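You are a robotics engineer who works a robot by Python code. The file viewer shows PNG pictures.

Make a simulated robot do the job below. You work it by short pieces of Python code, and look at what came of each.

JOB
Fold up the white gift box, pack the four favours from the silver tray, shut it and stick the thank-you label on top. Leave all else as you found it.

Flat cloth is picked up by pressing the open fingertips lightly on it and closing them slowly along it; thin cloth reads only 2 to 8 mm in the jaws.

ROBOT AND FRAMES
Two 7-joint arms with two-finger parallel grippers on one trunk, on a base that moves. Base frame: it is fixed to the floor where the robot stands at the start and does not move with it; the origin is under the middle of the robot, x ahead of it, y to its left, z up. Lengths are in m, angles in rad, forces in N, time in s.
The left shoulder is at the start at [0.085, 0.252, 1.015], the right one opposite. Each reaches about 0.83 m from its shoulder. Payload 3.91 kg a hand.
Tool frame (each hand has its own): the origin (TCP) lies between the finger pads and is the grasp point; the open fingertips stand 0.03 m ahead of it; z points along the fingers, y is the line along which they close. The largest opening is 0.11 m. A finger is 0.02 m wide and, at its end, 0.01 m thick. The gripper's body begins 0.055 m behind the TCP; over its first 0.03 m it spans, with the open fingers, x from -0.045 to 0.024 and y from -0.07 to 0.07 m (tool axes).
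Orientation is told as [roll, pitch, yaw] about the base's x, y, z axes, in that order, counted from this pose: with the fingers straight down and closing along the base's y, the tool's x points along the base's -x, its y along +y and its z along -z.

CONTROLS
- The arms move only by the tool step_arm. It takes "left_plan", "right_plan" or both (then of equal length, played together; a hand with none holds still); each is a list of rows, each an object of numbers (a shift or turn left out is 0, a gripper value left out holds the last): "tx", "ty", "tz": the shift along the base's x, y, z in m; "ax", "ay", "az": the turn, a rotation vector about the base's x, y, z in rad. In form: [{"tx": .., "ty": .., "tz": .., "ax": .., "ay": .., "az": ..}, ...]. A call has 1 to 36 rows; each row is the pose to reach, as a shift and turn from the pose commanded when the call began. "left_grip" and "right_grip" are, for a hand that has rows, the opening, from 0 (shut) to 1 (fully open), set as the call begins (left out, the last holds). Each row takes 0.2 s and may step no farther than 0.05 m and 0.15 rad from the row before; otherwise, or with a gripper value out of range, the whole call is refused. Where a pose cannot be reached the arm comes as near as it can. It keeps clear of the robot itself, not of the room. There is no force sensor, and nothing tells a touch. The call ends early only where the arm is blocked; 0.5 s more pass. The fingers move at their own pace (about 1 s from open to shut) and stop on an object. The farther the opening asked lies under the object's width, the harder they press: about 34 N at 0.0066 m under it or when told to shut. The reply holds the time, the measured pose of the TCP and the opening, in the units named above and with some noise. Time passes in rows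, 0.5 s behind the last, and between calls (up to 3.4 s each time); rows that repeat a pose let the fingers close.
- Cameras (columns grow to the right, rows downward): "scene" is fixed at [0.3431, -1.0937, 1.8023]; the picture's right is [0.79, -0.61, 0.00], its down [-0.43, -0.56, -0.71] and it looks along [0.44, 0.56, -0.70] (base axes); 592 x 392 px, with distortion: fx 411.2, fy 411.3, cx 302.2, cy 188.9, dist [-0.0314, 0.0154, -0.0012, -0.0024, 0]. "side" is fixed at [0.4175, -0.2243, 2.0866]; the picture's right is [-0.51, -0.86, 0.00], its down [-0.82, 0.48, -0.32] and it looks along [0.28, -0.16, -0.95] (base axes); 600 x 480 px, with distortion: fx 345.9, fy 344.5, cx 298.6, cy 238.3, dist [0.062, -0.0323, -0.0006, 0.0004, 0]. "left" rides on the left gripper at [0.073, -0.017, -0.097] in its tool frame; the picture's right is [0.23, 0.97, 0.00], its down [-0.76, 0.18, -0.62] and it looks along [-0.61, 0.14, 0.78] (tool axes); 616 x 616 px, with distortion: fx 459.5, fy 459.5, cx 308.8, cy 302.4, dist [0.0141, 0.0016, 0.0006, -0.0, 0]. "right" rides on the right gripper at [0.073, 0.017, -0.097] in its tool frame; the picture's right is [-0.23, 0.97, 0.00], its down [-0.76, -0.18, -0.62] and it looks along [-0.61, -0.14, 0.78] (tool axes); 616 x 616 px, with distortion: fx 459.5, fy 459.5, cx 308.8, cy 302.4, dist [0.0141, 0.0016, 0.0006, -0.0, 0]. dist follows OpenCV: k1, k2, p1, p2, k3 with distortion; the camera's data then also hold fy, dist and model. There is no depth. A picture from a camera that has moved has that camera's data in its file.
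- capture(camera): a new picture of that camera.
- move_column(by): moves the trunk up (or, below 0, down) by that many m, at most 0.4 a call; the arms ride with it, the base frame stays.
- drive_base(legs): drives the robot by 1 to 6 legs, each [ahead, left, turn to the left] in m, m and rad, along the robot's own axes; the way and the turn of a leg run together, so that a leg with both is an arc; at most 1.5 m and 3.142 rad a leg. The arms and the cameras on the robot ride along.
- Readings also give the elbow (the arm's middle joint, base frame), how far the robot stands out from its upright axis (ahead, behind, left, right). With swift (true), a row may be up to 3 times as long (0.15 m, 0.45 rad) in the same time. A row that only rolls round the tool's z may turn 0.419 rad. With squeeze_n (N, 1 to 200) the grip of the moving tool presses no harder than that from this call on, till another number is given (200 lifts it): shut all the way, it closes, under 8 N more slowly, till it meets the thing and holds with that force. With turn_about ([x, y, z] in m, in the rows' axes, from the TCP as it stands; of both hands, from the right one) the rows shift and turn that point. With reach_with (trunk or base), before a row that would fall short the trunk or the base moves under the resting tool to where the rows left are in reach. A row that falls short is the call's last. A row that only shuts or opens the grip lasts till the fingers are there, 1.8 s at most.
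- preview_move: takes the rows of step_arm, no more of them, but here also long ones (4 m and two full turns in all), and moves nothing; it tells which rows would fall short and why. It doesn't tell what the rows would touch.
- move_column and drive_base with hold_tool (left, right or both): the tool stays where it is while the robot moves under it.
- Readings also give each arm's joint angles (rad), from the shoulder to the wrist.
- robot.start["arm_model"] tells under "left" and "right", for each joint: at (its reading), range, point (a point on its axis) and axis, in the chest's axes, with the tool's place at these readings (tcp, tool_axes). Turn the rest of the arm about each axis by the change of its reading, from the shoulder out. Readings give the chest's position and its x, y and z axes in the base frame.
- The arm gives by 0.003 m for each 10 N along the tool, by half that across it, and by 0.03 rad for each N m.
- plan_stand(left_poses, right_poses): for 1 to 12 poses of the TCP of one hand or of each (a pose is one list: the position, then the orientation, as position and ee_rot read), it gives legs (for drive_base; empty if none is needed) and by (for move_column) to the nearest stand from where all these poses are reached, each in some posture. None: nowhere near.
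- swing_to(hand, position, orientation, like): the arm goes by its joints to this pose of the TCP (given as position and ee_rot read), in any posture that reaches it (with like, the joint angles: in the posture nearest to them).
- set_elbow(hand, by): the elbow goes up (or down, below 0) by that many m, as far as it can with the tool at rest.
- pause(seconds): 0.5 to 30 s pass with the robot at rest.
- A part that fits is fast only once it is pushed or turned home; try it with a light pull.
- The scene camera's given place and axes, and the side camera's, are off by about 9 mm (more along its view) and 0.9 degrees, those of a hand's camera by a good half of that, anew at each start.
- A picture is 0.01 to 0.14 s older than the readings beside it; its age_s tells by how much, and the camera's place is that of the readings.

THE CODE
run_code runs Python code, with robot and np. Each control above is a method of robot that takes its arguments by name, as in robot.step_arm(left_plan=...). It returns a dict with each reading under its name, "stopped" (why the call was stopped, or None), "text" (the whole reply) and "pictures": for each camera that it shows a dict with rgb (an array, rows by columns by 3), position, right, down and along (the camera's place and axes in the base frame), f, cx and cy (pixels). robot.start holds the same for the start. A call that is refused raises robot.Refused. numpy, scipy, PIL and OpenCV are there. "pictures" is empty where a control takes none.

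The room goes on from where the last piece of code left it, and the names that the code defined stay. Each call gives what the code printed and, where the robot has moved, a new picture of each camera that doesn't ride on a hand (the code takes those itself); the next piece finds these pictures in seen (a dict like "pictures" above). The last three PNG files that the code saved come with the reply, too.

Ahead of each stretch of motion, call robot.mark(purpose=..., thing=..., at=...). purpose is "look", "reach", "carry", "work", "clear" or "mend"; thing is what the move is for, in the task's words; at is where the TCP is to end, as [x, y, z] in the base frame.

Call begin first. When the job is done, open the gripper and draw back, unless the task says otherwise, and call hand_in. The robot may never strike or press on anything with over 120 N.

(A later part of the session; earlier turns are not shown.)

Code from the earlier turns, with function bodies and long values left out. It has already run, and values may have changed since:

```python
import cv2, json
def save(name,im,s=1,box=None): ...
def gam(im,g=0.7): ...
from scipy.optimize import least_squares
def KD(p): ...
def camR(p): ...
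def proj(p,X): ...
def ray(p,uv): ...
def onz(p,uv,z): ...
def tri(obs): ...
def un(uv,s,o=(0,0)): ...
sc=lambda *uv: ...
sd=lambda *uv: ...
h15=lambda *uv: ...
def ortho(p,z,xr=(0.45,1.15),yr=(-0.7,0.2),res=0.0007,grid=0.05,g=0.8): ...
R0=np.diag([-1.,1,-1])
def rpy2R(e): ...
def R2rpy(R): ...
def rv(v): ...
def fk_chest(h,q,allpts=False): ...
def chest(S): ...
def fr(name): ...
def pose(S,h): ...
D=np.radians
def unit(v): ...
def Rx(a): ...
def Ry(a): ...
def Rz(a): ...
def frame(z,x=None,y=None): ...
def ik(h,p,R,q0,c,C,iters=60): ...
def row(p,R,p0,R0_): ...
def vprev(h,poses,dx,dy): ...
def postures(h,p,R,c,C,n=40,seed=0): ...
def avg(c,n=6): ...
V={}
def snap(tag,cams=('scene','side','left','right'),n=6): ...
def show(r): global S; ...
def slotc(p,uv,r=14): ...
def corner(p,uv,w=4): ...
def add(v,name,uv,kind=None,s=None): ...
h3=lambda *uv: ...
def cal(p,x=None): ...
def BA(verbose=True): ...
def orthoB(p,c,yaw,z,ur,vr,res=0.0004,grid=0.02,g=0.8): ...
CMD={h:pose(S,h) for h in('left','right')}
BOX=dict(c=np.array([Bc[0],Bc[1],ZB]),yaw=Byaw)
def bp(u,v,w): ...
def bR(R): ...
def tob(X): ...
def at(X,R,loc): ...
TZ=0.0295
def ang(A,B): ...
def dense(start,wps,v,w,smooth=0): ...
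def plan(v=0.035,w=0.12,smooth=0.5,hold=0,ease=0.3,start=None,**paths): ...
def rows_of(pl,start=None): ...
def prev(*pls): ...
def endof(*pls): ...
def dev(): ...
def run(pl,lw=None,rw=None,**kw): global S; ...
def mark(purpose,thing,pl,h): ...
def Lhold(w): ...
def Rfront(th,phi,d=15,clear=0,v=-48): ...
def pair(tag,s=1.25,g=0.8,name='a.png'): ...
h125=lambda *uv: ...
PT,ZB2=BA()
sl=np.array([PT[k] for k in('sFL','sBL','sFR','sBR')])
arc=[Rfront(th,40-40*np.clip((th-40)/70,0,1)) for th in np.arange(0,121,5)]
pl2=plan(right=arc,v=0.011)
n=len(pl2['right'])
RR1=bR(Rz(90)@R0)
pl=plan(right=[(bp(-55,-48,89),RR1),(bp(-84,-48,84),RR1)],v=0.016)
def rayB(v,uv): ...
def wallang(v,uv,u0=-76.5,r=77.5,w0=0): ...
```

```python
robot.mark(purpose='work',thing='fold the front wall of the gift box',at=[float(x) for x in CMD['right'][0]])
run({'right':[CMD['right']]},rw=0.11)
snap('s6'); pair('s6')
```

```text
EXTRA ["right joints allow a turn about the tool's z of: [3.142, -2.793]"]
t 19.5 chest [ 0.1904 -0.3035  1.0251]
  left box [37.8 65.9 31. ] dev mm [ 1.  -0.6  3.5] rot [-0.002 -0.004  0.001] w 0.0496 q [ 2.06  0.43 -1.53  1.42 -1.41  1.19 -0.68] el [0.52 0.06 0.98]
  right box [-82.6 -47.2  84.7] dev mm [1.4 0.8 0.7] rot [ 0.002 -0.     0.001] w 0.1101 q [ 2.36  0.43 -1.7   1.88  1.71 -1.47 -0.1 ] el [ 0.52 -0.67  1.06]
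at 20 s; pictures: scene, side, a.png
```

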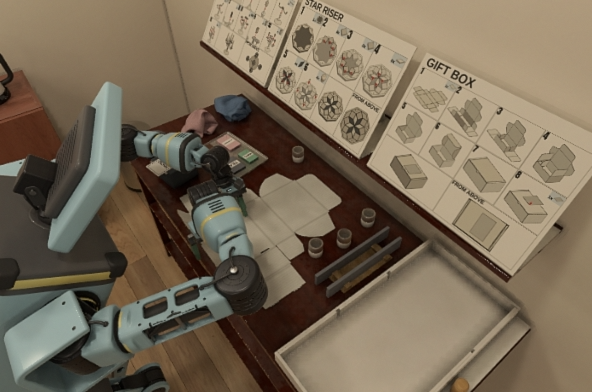

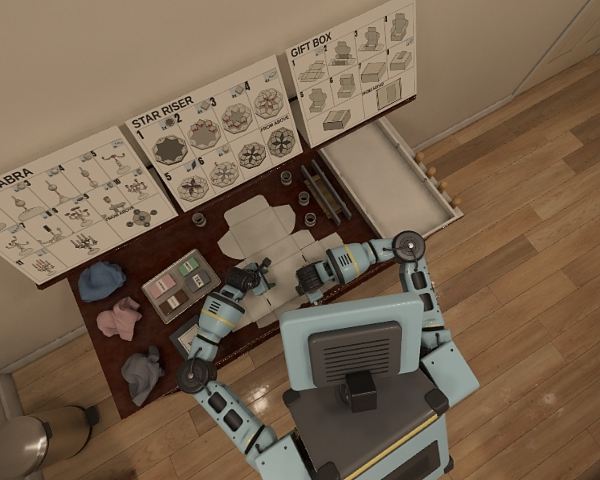

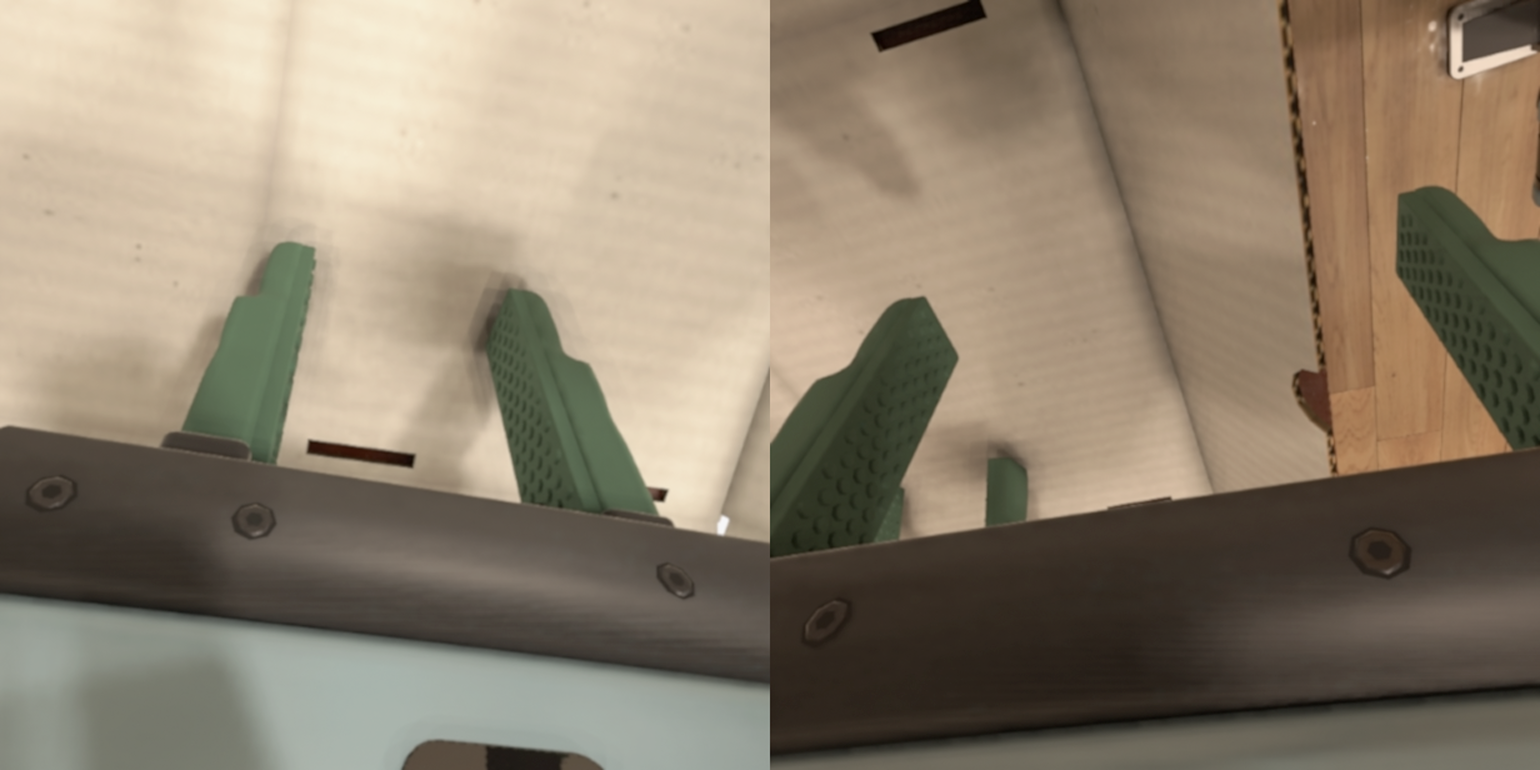

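```python
def H4(R=np.eye(3),t=(0,0,0)):
    M=np.eye(4); M[:3,:3]=R; M[:3,3]=t; return M
def hinge(p,ax,a): R=rv(np.array(ax,float)*D(a)); p=np.array(p,float); return H4(R,p-R@p)
A0=dict(F=0,B=0,lid=0,tuck=0,eFL=0,eFR=0,eBL=0,eBR=0,oL=0,sL=0,iL=0,oR=0,sR=0,iR=0,dL=0,dR=0)
def panels(A):
    A={**A0,**A}; out={}; I=np.eye(4); w0=0
    def put(n,M,pts): out[n]=(np.c_[np.array(pts,float),np.zeros(len(pts)),np.ones(len(pts))]@M.T)[:,:3]
    put('base',I,[(-76.5,-108.5),(76.5,-108.5),(76.5,108.5),(-76.5,108.5)])
    MF=hinge((-76.5,0,w0),(0,1,0),A['F']); MB=hinge((76.5,0,w0),(0,-1,0),A['B'])
    put('F',MF,[(-76.5,-105),(-154,-105),(-154,-10.5),(-144,0),(-154,10.5),(-154,105),(-76.5,105)])
    put('B',MB,[(76.5,-105),(154.5,-105),(154.5,105),(76.5,105)])
    ML=MB@hinge((154.5,0,w0),(0,-1,0),A['lid']); put('lid',ML,[(154.5,-97.5),(304,-97.5),(304,97.5),(154.5,97.5)])
    put('tuck',ML@hinge((304,0,w0),(0,-1,0),A['tuck']),[(304,-93),(358,-93),(372,-87),(377,-73),(377,73),(372,87),(358,93),(304,93)])
    for s,n in((1,'L'),(-1,'R')):
        for M,f,k in((MF,-1,'F'),(MB,1,'B')):
            put('e'+k+n,M@hinge((0,105*s,w0),(s,0,0),A['e'+k+n]),[(f*u,s*v) for u,v in[(79.5,105),(79.5,174),(83,178),(137,178),(150,152),(153,105)]])
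        M1=hinge((0,108.5*s,w0),(s,0,0),A['o'+n]); M2=M1@hinge((0,186.5*s,w0),(s,0,0),A['s'+n]); M3=M2@hinge((0,193*s,w0),(s,0,0),A['i'+n])
        put('o'+n,M1,[(-78,108.5*s),(-78,186.5*s),(78,186.5*s),(78,108.5*s)])
        put('s'+n,M2,[(-74,186.5*s),(-74,193*s),(74,193*s),(74,186.5*s)])
        put('i'+n,M3,[(u,v*s) for u,v in[(-74,193),(-71,269),(-55,269),(-54,272),(-27,272),(-26,269),(26,269),(27,272),(54,272),(55,269),(71,269),(74,193)]])
        put('d'+n,ML@hinge((0,97.5*s,w0),(s,0,0),A['d'+n]),[(u,v*s) for u,v in[(157,97.5),(158,108),(165,122),(180,138),(200,153),(220,167),(273,167),(299,97.5)]])
        for f in(1,-1): put('slot'+n+str(f),I,[(25*f,100*s),(56*f,100*s),(56*f,103.7*s),(25*f,103.7*s)])
    return out
def b2w(X): return BOX['c']+(np.array(X,float)*0.001)@(Rz(BOX['yaw'])@BOX.get('R',np.eye(3))).T
def drawpoly(im,p,W,s,o,col,closed=True):
    W=np.array(W); W=np.r_[W,W[:1]] if closed else W
    for a,b in zip(W[:-1],W[1:]):
        L=a+(b-a)*np.linspace(0,1,12)[:,None]; Cc=(L-p['position'])@camR(p).T
        ok=(Cc[:,2]>0.02)&(np.abs(Cc[:,0])<1.3*Cc[:,2])&(np.abs(Cc[:,1])<1.3*Cc[:,2])
        if ok.sum()<2: continue
        uv=((proj(p,L[ok])-o+0.5)*s-0.5)
        cv2.polylines(im,[np.round(uv*8).astype(np.int32)],False,col,1,cv2.LINE_AA,3)
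CROP={'scene':(140,80,380,320),'side':(170,170,370,370)}
def ov(v,A=None,s=None,box=None,g=0.75,only=None):
    p=cal(V[v]); box=box or CROP.get(p['cam'],(0,0,616,616)); s=s or 770/(box[2]-box[0])
    im=cv2.resize(gam(p,g)[box[1]:box[3],box[0]:box[2]],None,fx=s,fy=s,interpolation=cv2.INTER_CUBIC)
    if A is not None:
        for n,X in panels(A).items():
            if only is None or n in only: drawpoly(im,p,b2w(X),s,np.array(box[:2]),(255,0,0))
    return im
def quad(tag,A=None,cams=('left','right','scene','side')):
    ims=[ov(tag+'_'+c,A) for c in cams]
    save('a.png',np.concatenate(ims[:2],1))
    if len(ims)>2: save('b.png',np.concatenate(ims[2:],1))
def fitbox(obs):
    def res(x):
        out=[]
        for v,uv,X in obs:
            p=cal(V[v]); W=np.array([x[0],x[1],BOX['c'][2]])+Rz(x[2])@np.array(X)*0.001
            out+=list((proj(p,W)[0]-uv)*np.linalg.norm(W-p['position'])/p['f']*1000)
        return out
    s=least_squares(res,[BOX['c'][0],BOX['c'][1],BOX['yaw']],x_scale=[.001,.001,.3])
    BOX['c']=np.array([s.x[0],s.x[1],BOX['c'][2]]); BOX['yaw']=s.x[2]; print(BOX,'res mm',s.fun.round(1))
fitbox([('s6_right',slotc(V['s6_right'],h125(929-770,25),70),(-40.5,-101.8,0)),('s6_left',slotc(V['s6_left'],h125(361,454),60),(40.5,101.8,0))])
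for uv in [(1283-770,5),(1305-770,200),(1333-770,465)]: print(wallang('s6_right',h125(*uv)))
for uv in [(1213-770,5),(1249-770,200),(1277-770,385)]: print(wallang('s5_right',h125(*uv)))
for uv in [(1177-770,5),(1219-770,200),(1256-770,400)]: print(wallang('s4_right',h125(*uv)))
quad('s6',dict(F=55))
```

```text
{'c': array([ 0.6754, -0.3259,  0.7627]), 'yaw': np.float64(-0.12107224958716914)} res mm [ 0.  -0.3 -0.2  0.4]
(array([-122. ,  -90.8,   62.8]), np.float64(54.1))
(array([-122.2,  -56. ,   62.6]), np.float64(53.9))
(array([-121.9,   25.6,   62.8]), np.float64(54.1))
(array([-110.2,  -93. ,   69.8]), np.float64(64.2))
(array([-110.6,  -60.4,   69.6]), np.float64(63.9))
(array([-109.6,  -13.7,   70.1]), np.float64(64.7))
(array([-47.2, -98.6,  71.7]), np.float64(112.2))
(array([-47.6, -66. ,  71.9]), np.float64(111.9))
(array([-46.6, -13.2,  71.5]), np.float64(112.7))
at 20 s; pictures: a.png, b.png
```

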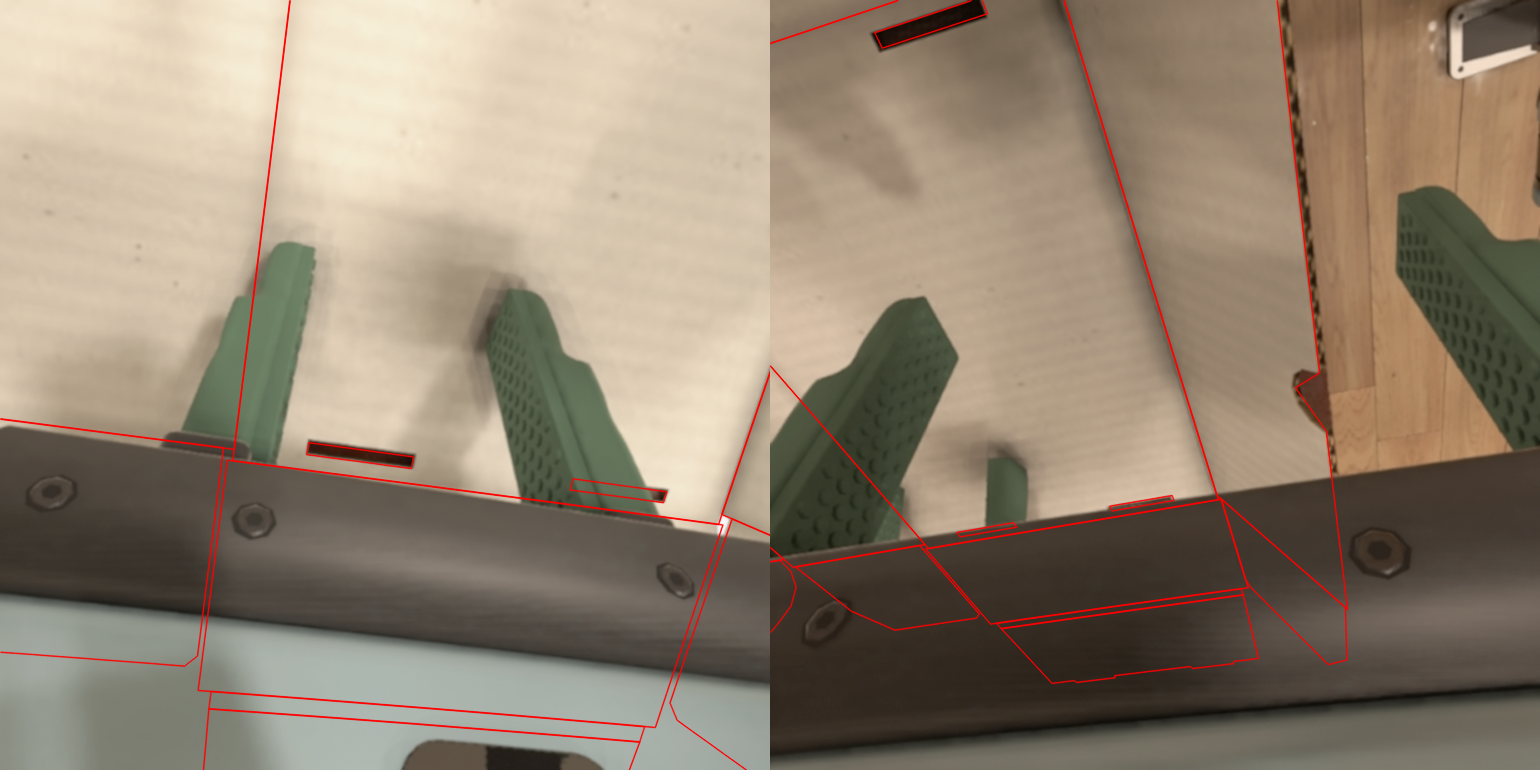

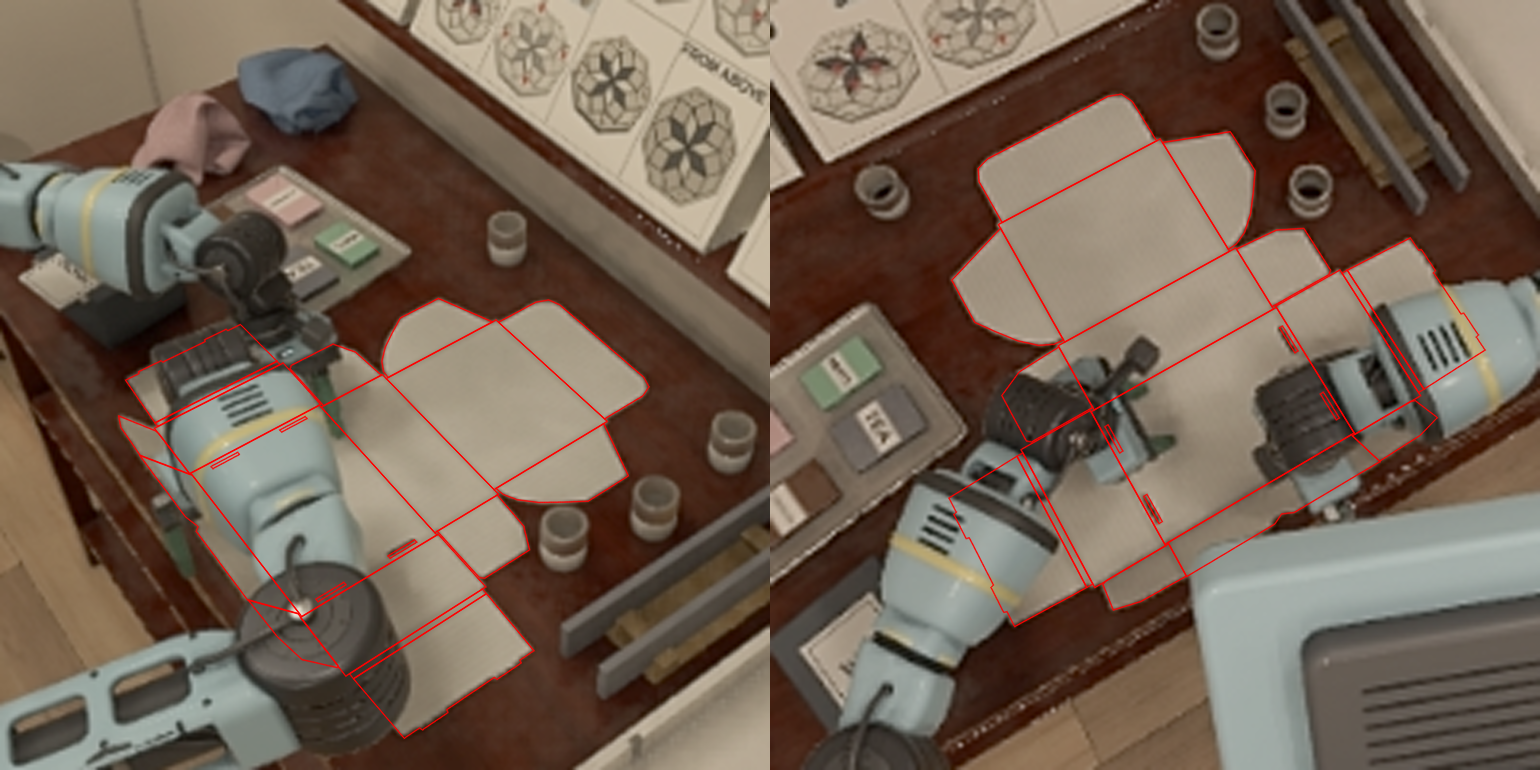

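```python
RR1=bR(Rz(90)@R0); WR=0.034
def Rtip(th,r,v=-58,R=None):
    t=D(th); tip=np.array([-76.5,0])+r*np.array([-np.cos(t),np.sin(t)])+2.8*np.array([-np.sin(t),-np.cos(t)])
    R=RR1 if R is None else R
    return at(bp(tip[0],v,tip[1]),R,[0,WR/2,TZ])
pL,RL=CMD['left']; tipL=pL+RL@[-0.0095,0,TZ]
RL2=Rx(6)@RL
L2=at(tipL+[0,0,-0.0015],RL2,[-0.0095,0,TZ])
wp=[(bp(-100,-52,82),RR1)]+[Rtip(th,r) for th,r in[(80,64),(95,66),(112,66),(125,65),(137,63),(150,61)]]
pl=plan(right=wp,v=0.016)
n=len(pl['right']); pl['left']=plan(left=[L2],w=0.03)['left']; pl['left']+=[pl['left'][-1]]*(n-len(pl['left']))
plb=plan(right=[Rtip(160,60),Rtip(169,59)],v=0.007,start=endof(pl))
prev(pl,plb)
print([tob(p).round(0) for p,R in pl['right']])
```

```text
rows [9, 4] -> every row is in reach
[array([-94., -48.,  83.]), array([-93., -53.,  85.]), array([-81., -56.,  89.]), array([-65., -58.,  93.]), array([-48., -58.,  93.]), array([-32., -58.,  88.]), array([-21., -58.,  80.]), array([-13., -58.,  71.]), array([ -8., -58.,  62.])]
at 20 s; pictures: scene, side
```

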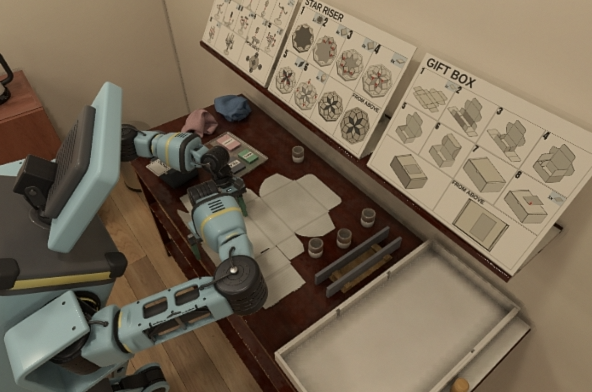

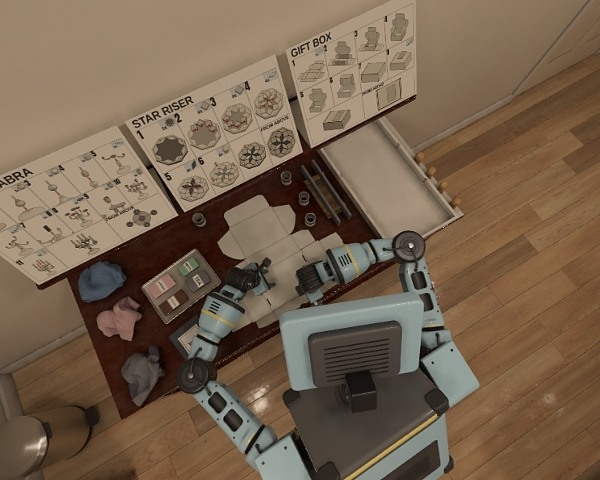

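```python
pl=plan(right=wp,v=0.012)
n=len(pl['right']); pl['left']=plan(left=[L2],w=0.03)['left']; pl['left']+=[pl['left'][-1]]*(n-len(pl['left']))
mark('work','crease the front wall of the gift box',pl,'right')
run(pl,rw=WR)
snap('s7'); quad('s7',dict(F=150))
```

```text
EXTRA ["left joints allow a turn about the tool's z of: [2.269, -3.665]", "right joints allow a turn about the tool's z of: [3.665, -2.618]"]
t 22.4 chest [ 0.1882 -0.3024  1.0265]
  left box [37.6 66.1 31.4] dev mm [1.8 0.7 5.1] rot [-0.005 -0.005  0.002] w 0.0496 q [ 2.12  0.38 -1.59  1.38 -1.43  1.24 -0.64] el [0.53 0.05 0.99]
  right box [ -9.5 -57.9  69.1] dev mm [-1.4  0.1  6.7] rot [ 0.003  0.006 -0.002] w 0.0342 q [ 2.29  0.4  -1.7   1.59  1.68 -1.48 -0.39] el [ 0.53 -0.66  1.05]
at 23 s; pictures: scene, side, a.png, b.png
```

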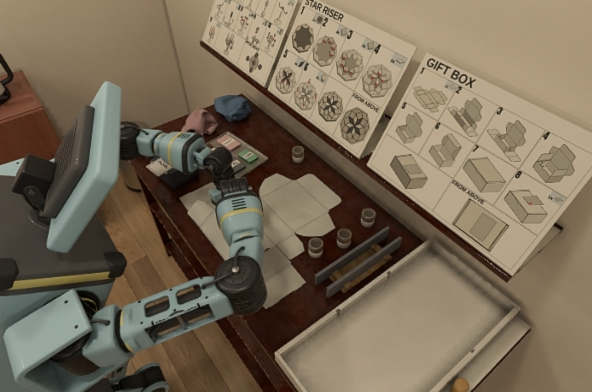

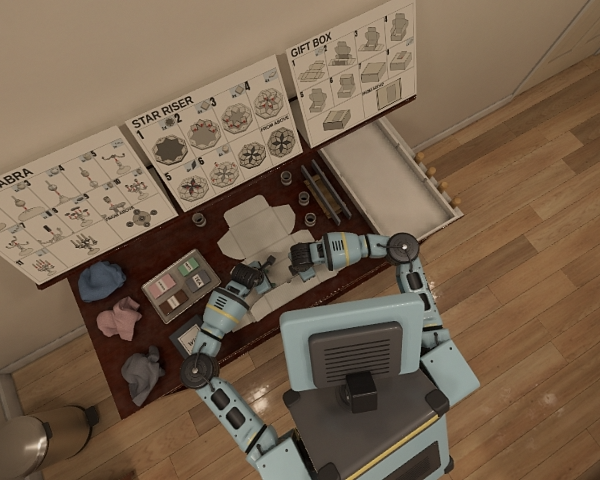

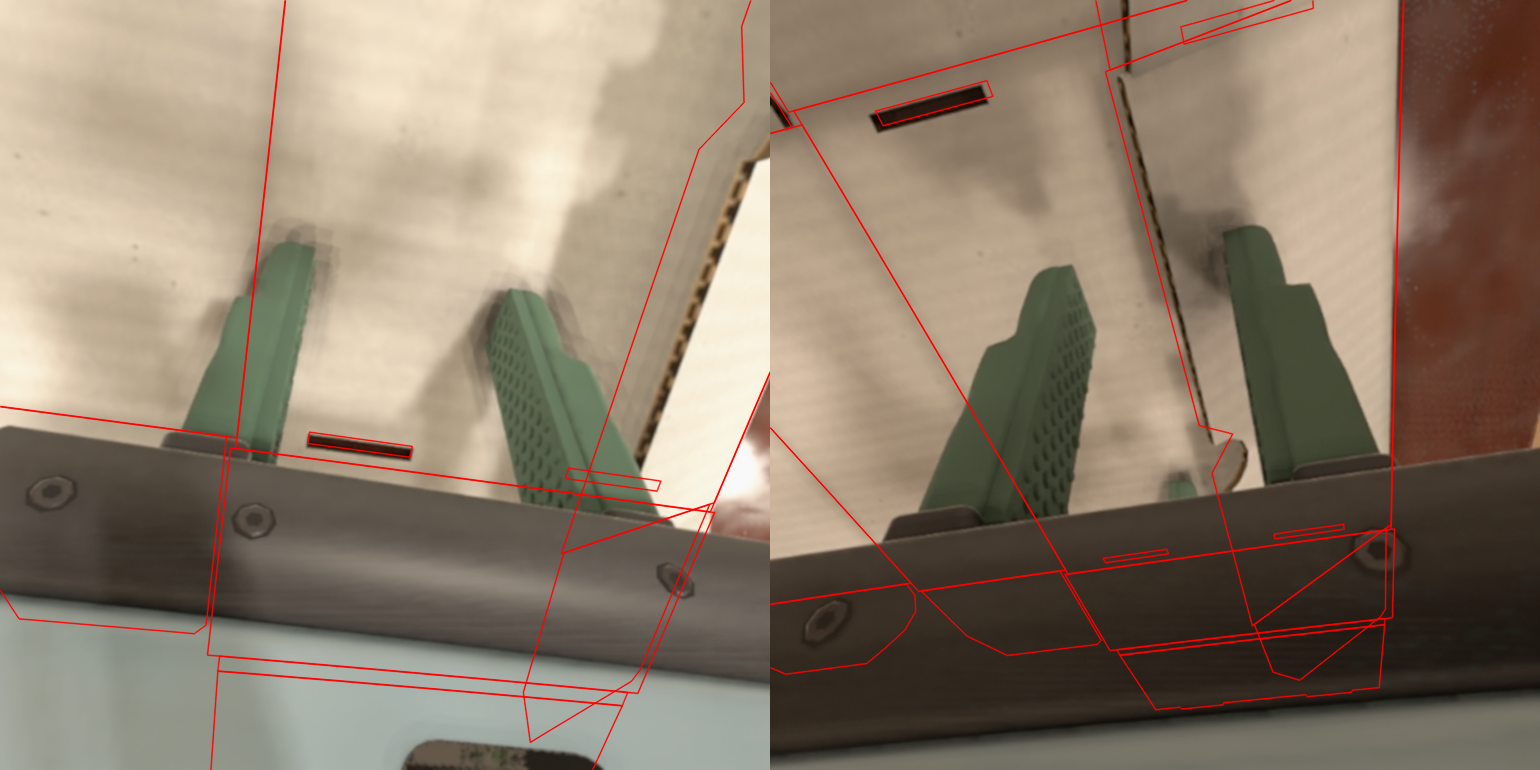

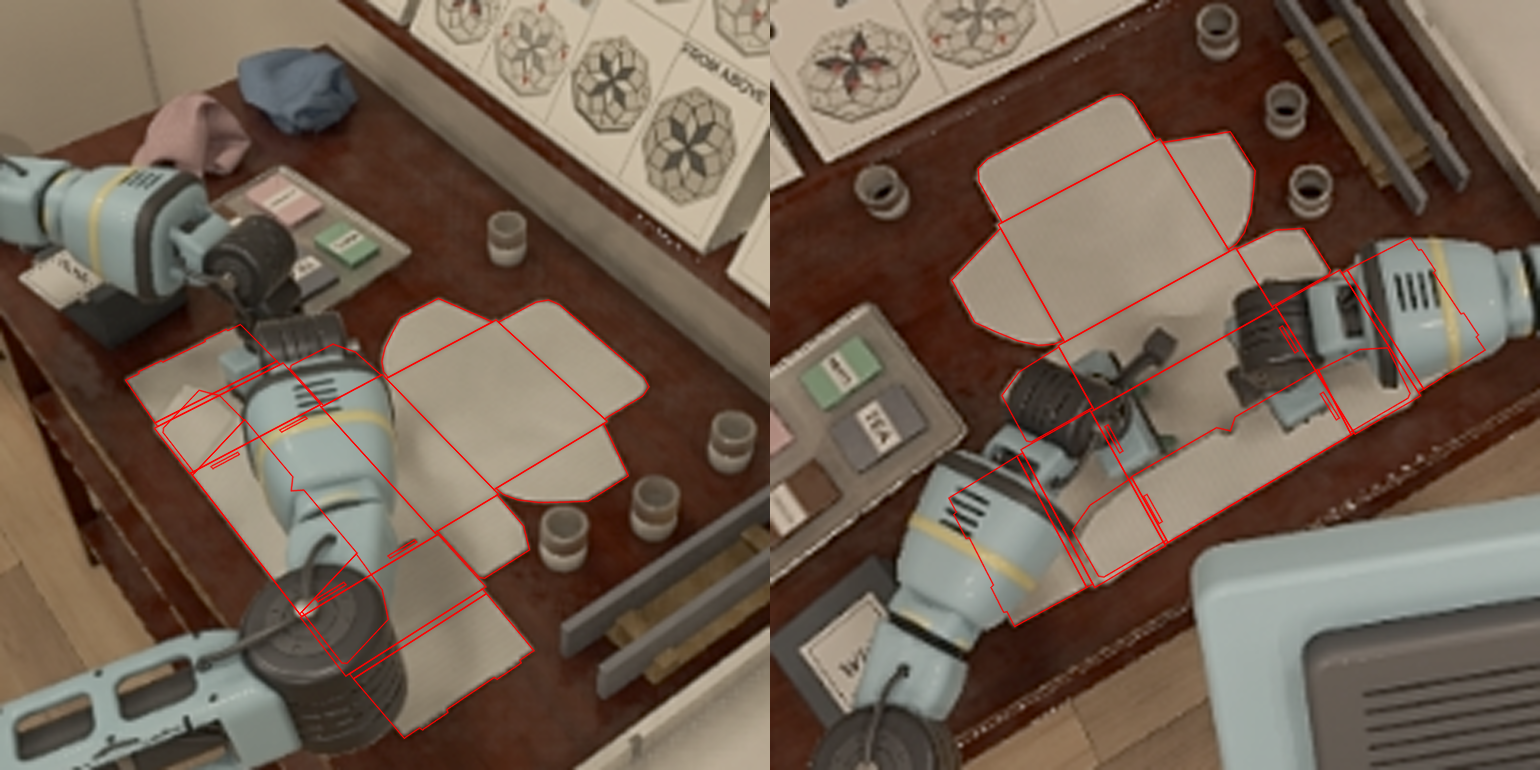

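```python
fitbox([('s7_right',slotc(V['s7_right'],h125(930-770,108),70),(40.5,-101.8,0)),('s7_left',slotc(V['s7_left'],h125(360,447),60),(40.5,101.8,0))])
for uv in [(1119-770,80),(1163-770,250),(1209-770,435)]: print(wallang('s7_right',h125(*uv)))
for uv in [(742,165),(640,455)]: print(wallang('s7_left',h125(*uv)))
save('c.png',np.concatenate([ov('s7_left',dict(F=140),g=1),ov('s7_right',dict(F=140),g=1)],1))
RR1=bR(Rz(90)@R0)
pl=plan(right=[Rtip(125,62),Rtip(105,60),(bp(-90,-55,82),RR1)],v=0.018)
mark('work','crease the front wall of the gift box',pl,'right')
run(pl,rw=0.07)
snap('s8'); quad('s8',dict(F=80),('left','right'))
```

```text
{'c': array([ 0.6763, -0.3253,  0.7627]), 'yaw': np.float64(0.2729225648074729)} res mm [ 0.   0.1  0.  -0.2]
(array([ -13.9, -104.7,   45.7]), np.float64(143.9))
(array([-13.9, -70.4,  45.7]), np.float64(143.9))
(array([-13.2, -12.2,  44.7]), np.float64(144.8))
(array([-14.7,  12.2,  46.8]), np.float64(142.9))
(array([-15. ,  71.9,  47.2]), np.float64(142.5))
EXTRA ["right joints allow a turn about the tool's z of: [3.142, -2.793]"]
t 25.2 chest [ 0.1891 -0.3029  1.0275]
  left box [37.1 65.2 31.4] dev mm [1.8 0.7 5.1] rot [-0.004 -0.003  0.002] w 0.0496 q [ 2.11  0.38 -1.6   1.38 -1.43  1.24 -0.64] el [0.53 0.05 0.99]
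  right box [-91.6 -55.4  81.4] dev mm [-1.6 -0.4 -0.6] rot [0.001 0.002 0.   ] w 0.0701 q [ 2.33  0.47 -1.69  1.91  1.68 -1.48 -0.15] el [ 0.51 -0.68  1.06]
at 25 s; pictures: scene, side, c.png, a.png
```

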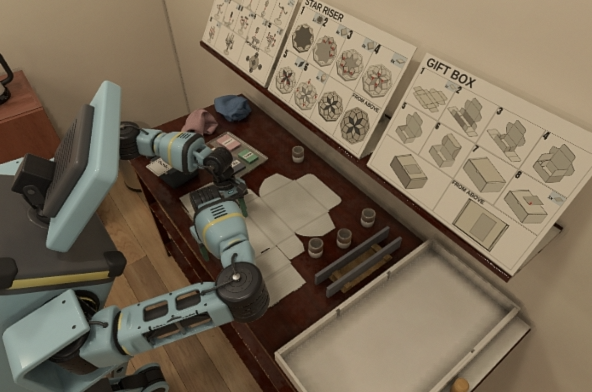

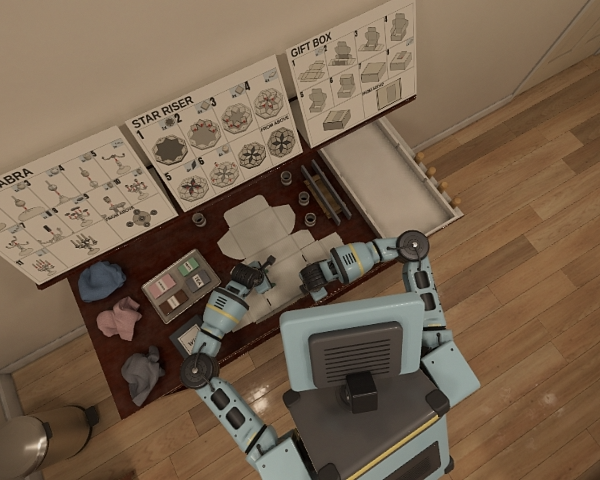

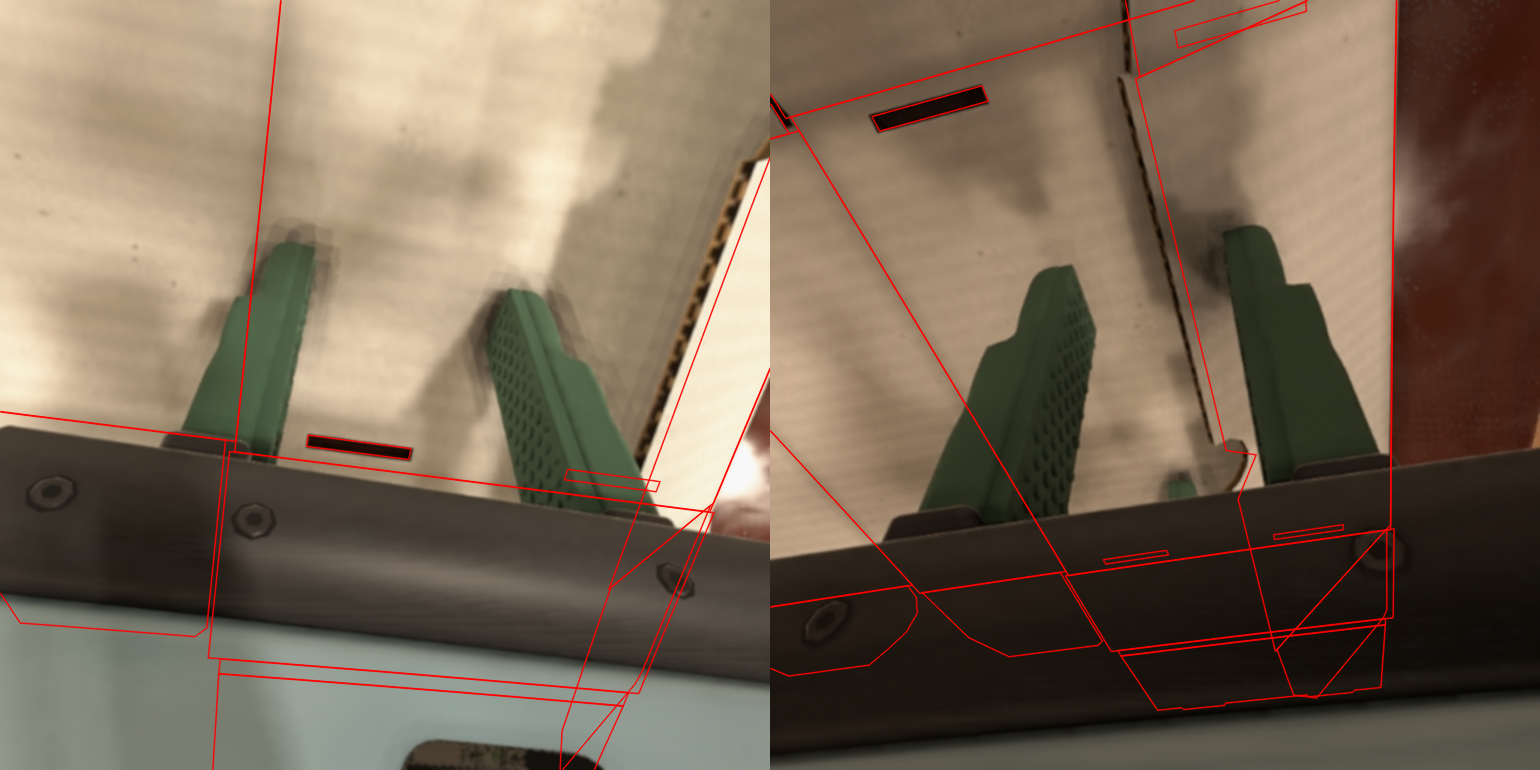

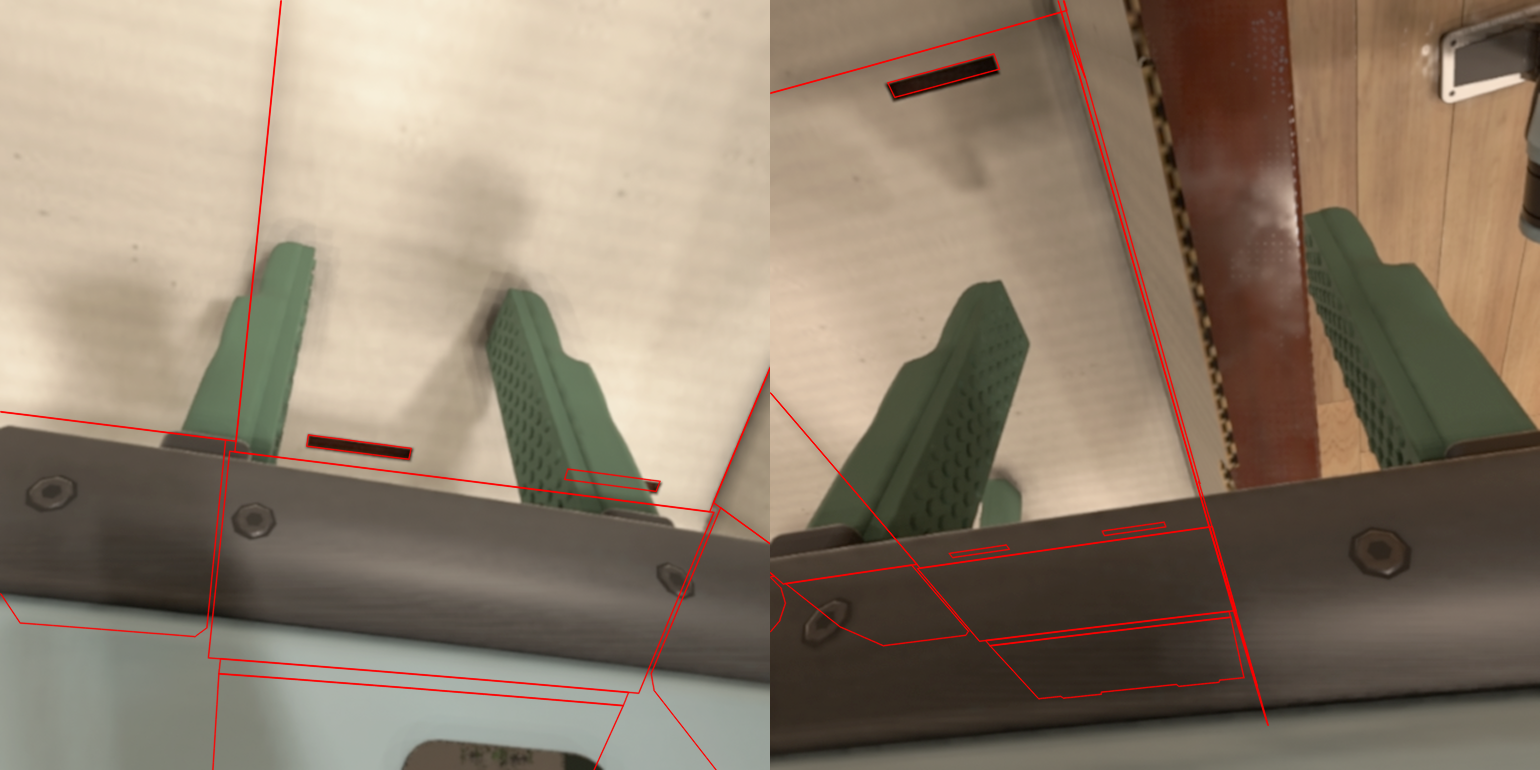

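```python
for uv in [(1125-770,5),(1170-770,220),(1225-770,475)]: print(wallang('s8_right',h125(*uv)))
for uv in [(1141-770,5),(1184-770,220),(1237-770,475)]: print('outer',wallang('s8_right',h125(*uv)))
save('a.png',gam(V['s7_right'],0.8),4,(200,0,480,200))
save('b.png',gam(V['s8_right'],0.6),4,(130,0,410,200))
save('c.png',gam(V['s8_left'],0.9),5,(450,300,616,450))
```

```text
(array([ -98.2, -112.5,   74.4]), np.float64(73.8))
(array([-97.5, -79.3,  74.6]), np.float64(74.2))
(array([-96.6, -10.3,  74.9]), np.float64(75.0))
outer (array([-100.4, -111.9,   73.7]), np.float64(72.0))
outer (array([-100. ,  -78.5,   73.9]), np.float64(72.4))
outer (array([-99.5,  -8.7,  74. ]), np.float64(72.8))
at 25 s; pictures: a.png, b.png, c.png
```

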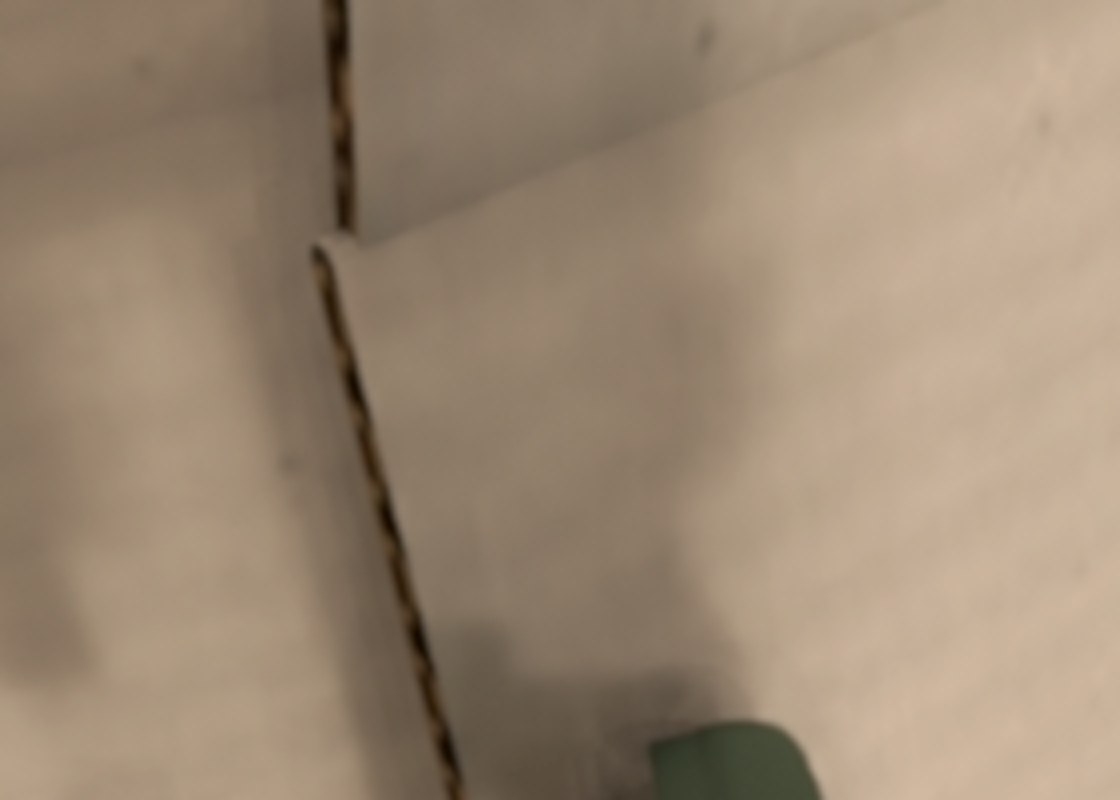

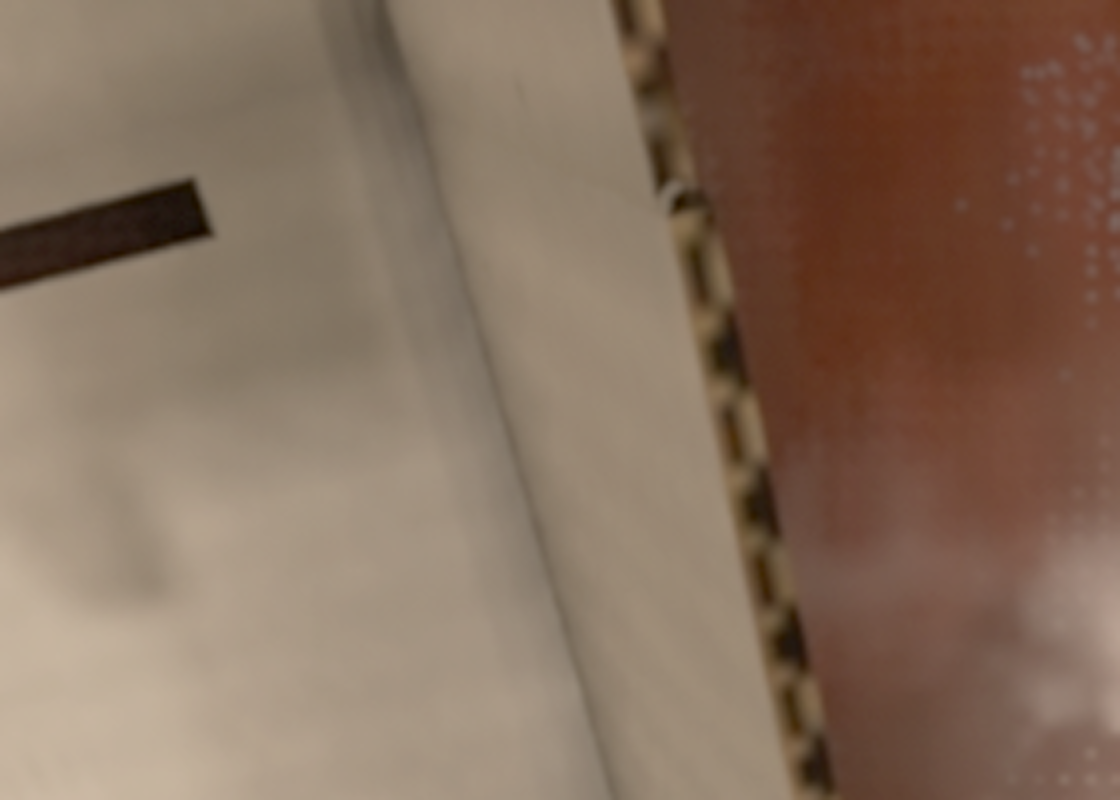

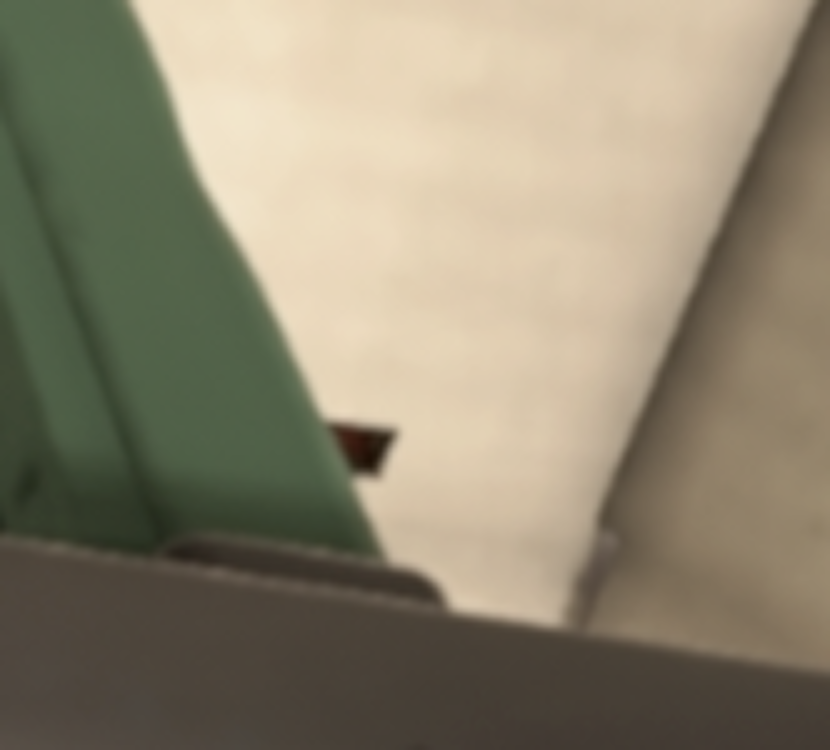

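```python
cs,cd=cal(V['s1_scene']),cal(V['s1_side'])
def T2(a,b): X,e=tri([(cs,sc(*a)),(cd,sd(*b))]); return X.round(4),np.round(e,1)
print('cup1',T2((978,765),(902,288)),'cup2',T2((1122,716),(870,180)),'cup3',T2((1243,615),(781,82)),'cup4',T2((890,300),(341,293)))
print('plank1 near',T2((980,928),(1048,308)),'far',T2((1342,683),(864,30)))
print('plank2 near',T2((1037,988),(1103,280)))
print('disp',T2((275,277),(197,886)),T2((375,352),(335,773)),T2((245,415),(428,890)))
print('tray',T2((562,456),(456,608)),T2((739,343),(330,443)),T2((537,208),(56,636)),T2((364,308),(178,820)))
save('a.png',orthoB(cd,[0.8,0.05],0,0.835,(-0.3,0.2),(-0.16,0.16),0.0004))
save('b.png',gam(V['s6_scene'],0.6),8,(150,110,280,240))
save('c.png',gam(V['s0_scene'],0.6),8,(60,50,190,260))
```

```text
cup1 (array([ 0.8361, -0.526 ,  0.8084]), array([0.2, 0.2])) cup2 (array([ 0.9294, -0.5522,  0.8098]), array([0.3, 0.2])) cup3 (array([ 1.0472, -0.5363,  0.8057]), array([0.3, 0.3])) cup4 (array([ 1.0616, -0.1424,  0.8032]), array([0.2, 0.2]))
plank1 near (array([ 0.7633, -0.6163,  0.8093]), array([0., 0.])) far (array([ 1.0514, -0.6186,  0.8119]), array([0.5, 0.3]))
plank2 near (array([ 0.7618, -0.6663,  0.8111]), array([0.4, 0.3]))
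disp (array([0.695 , 0.1286, 0.835 ]), array([0.2, 0.3])) (array([0.718 , 0.0175, 0.8259]), array([0.2, 0.2])) (array([ 0.6098, -0.007 ,  0.8437]), array([0.3, 0.3]))
tray (array([ 0.7953, -0.1032,  0.7693]), array([0.4, 0.4])) (array([ 0.9667, -0.0773,  0.7671]), array([0.1, 0.1])) (array([0.9318, 0.165 , 0.7668]), array([0.1, 0.2])) (array([0.7607, 0.1423, 0.7625]), array([0., 0.]))
at 25 s; pictures: a.png, b.png, c.png
```

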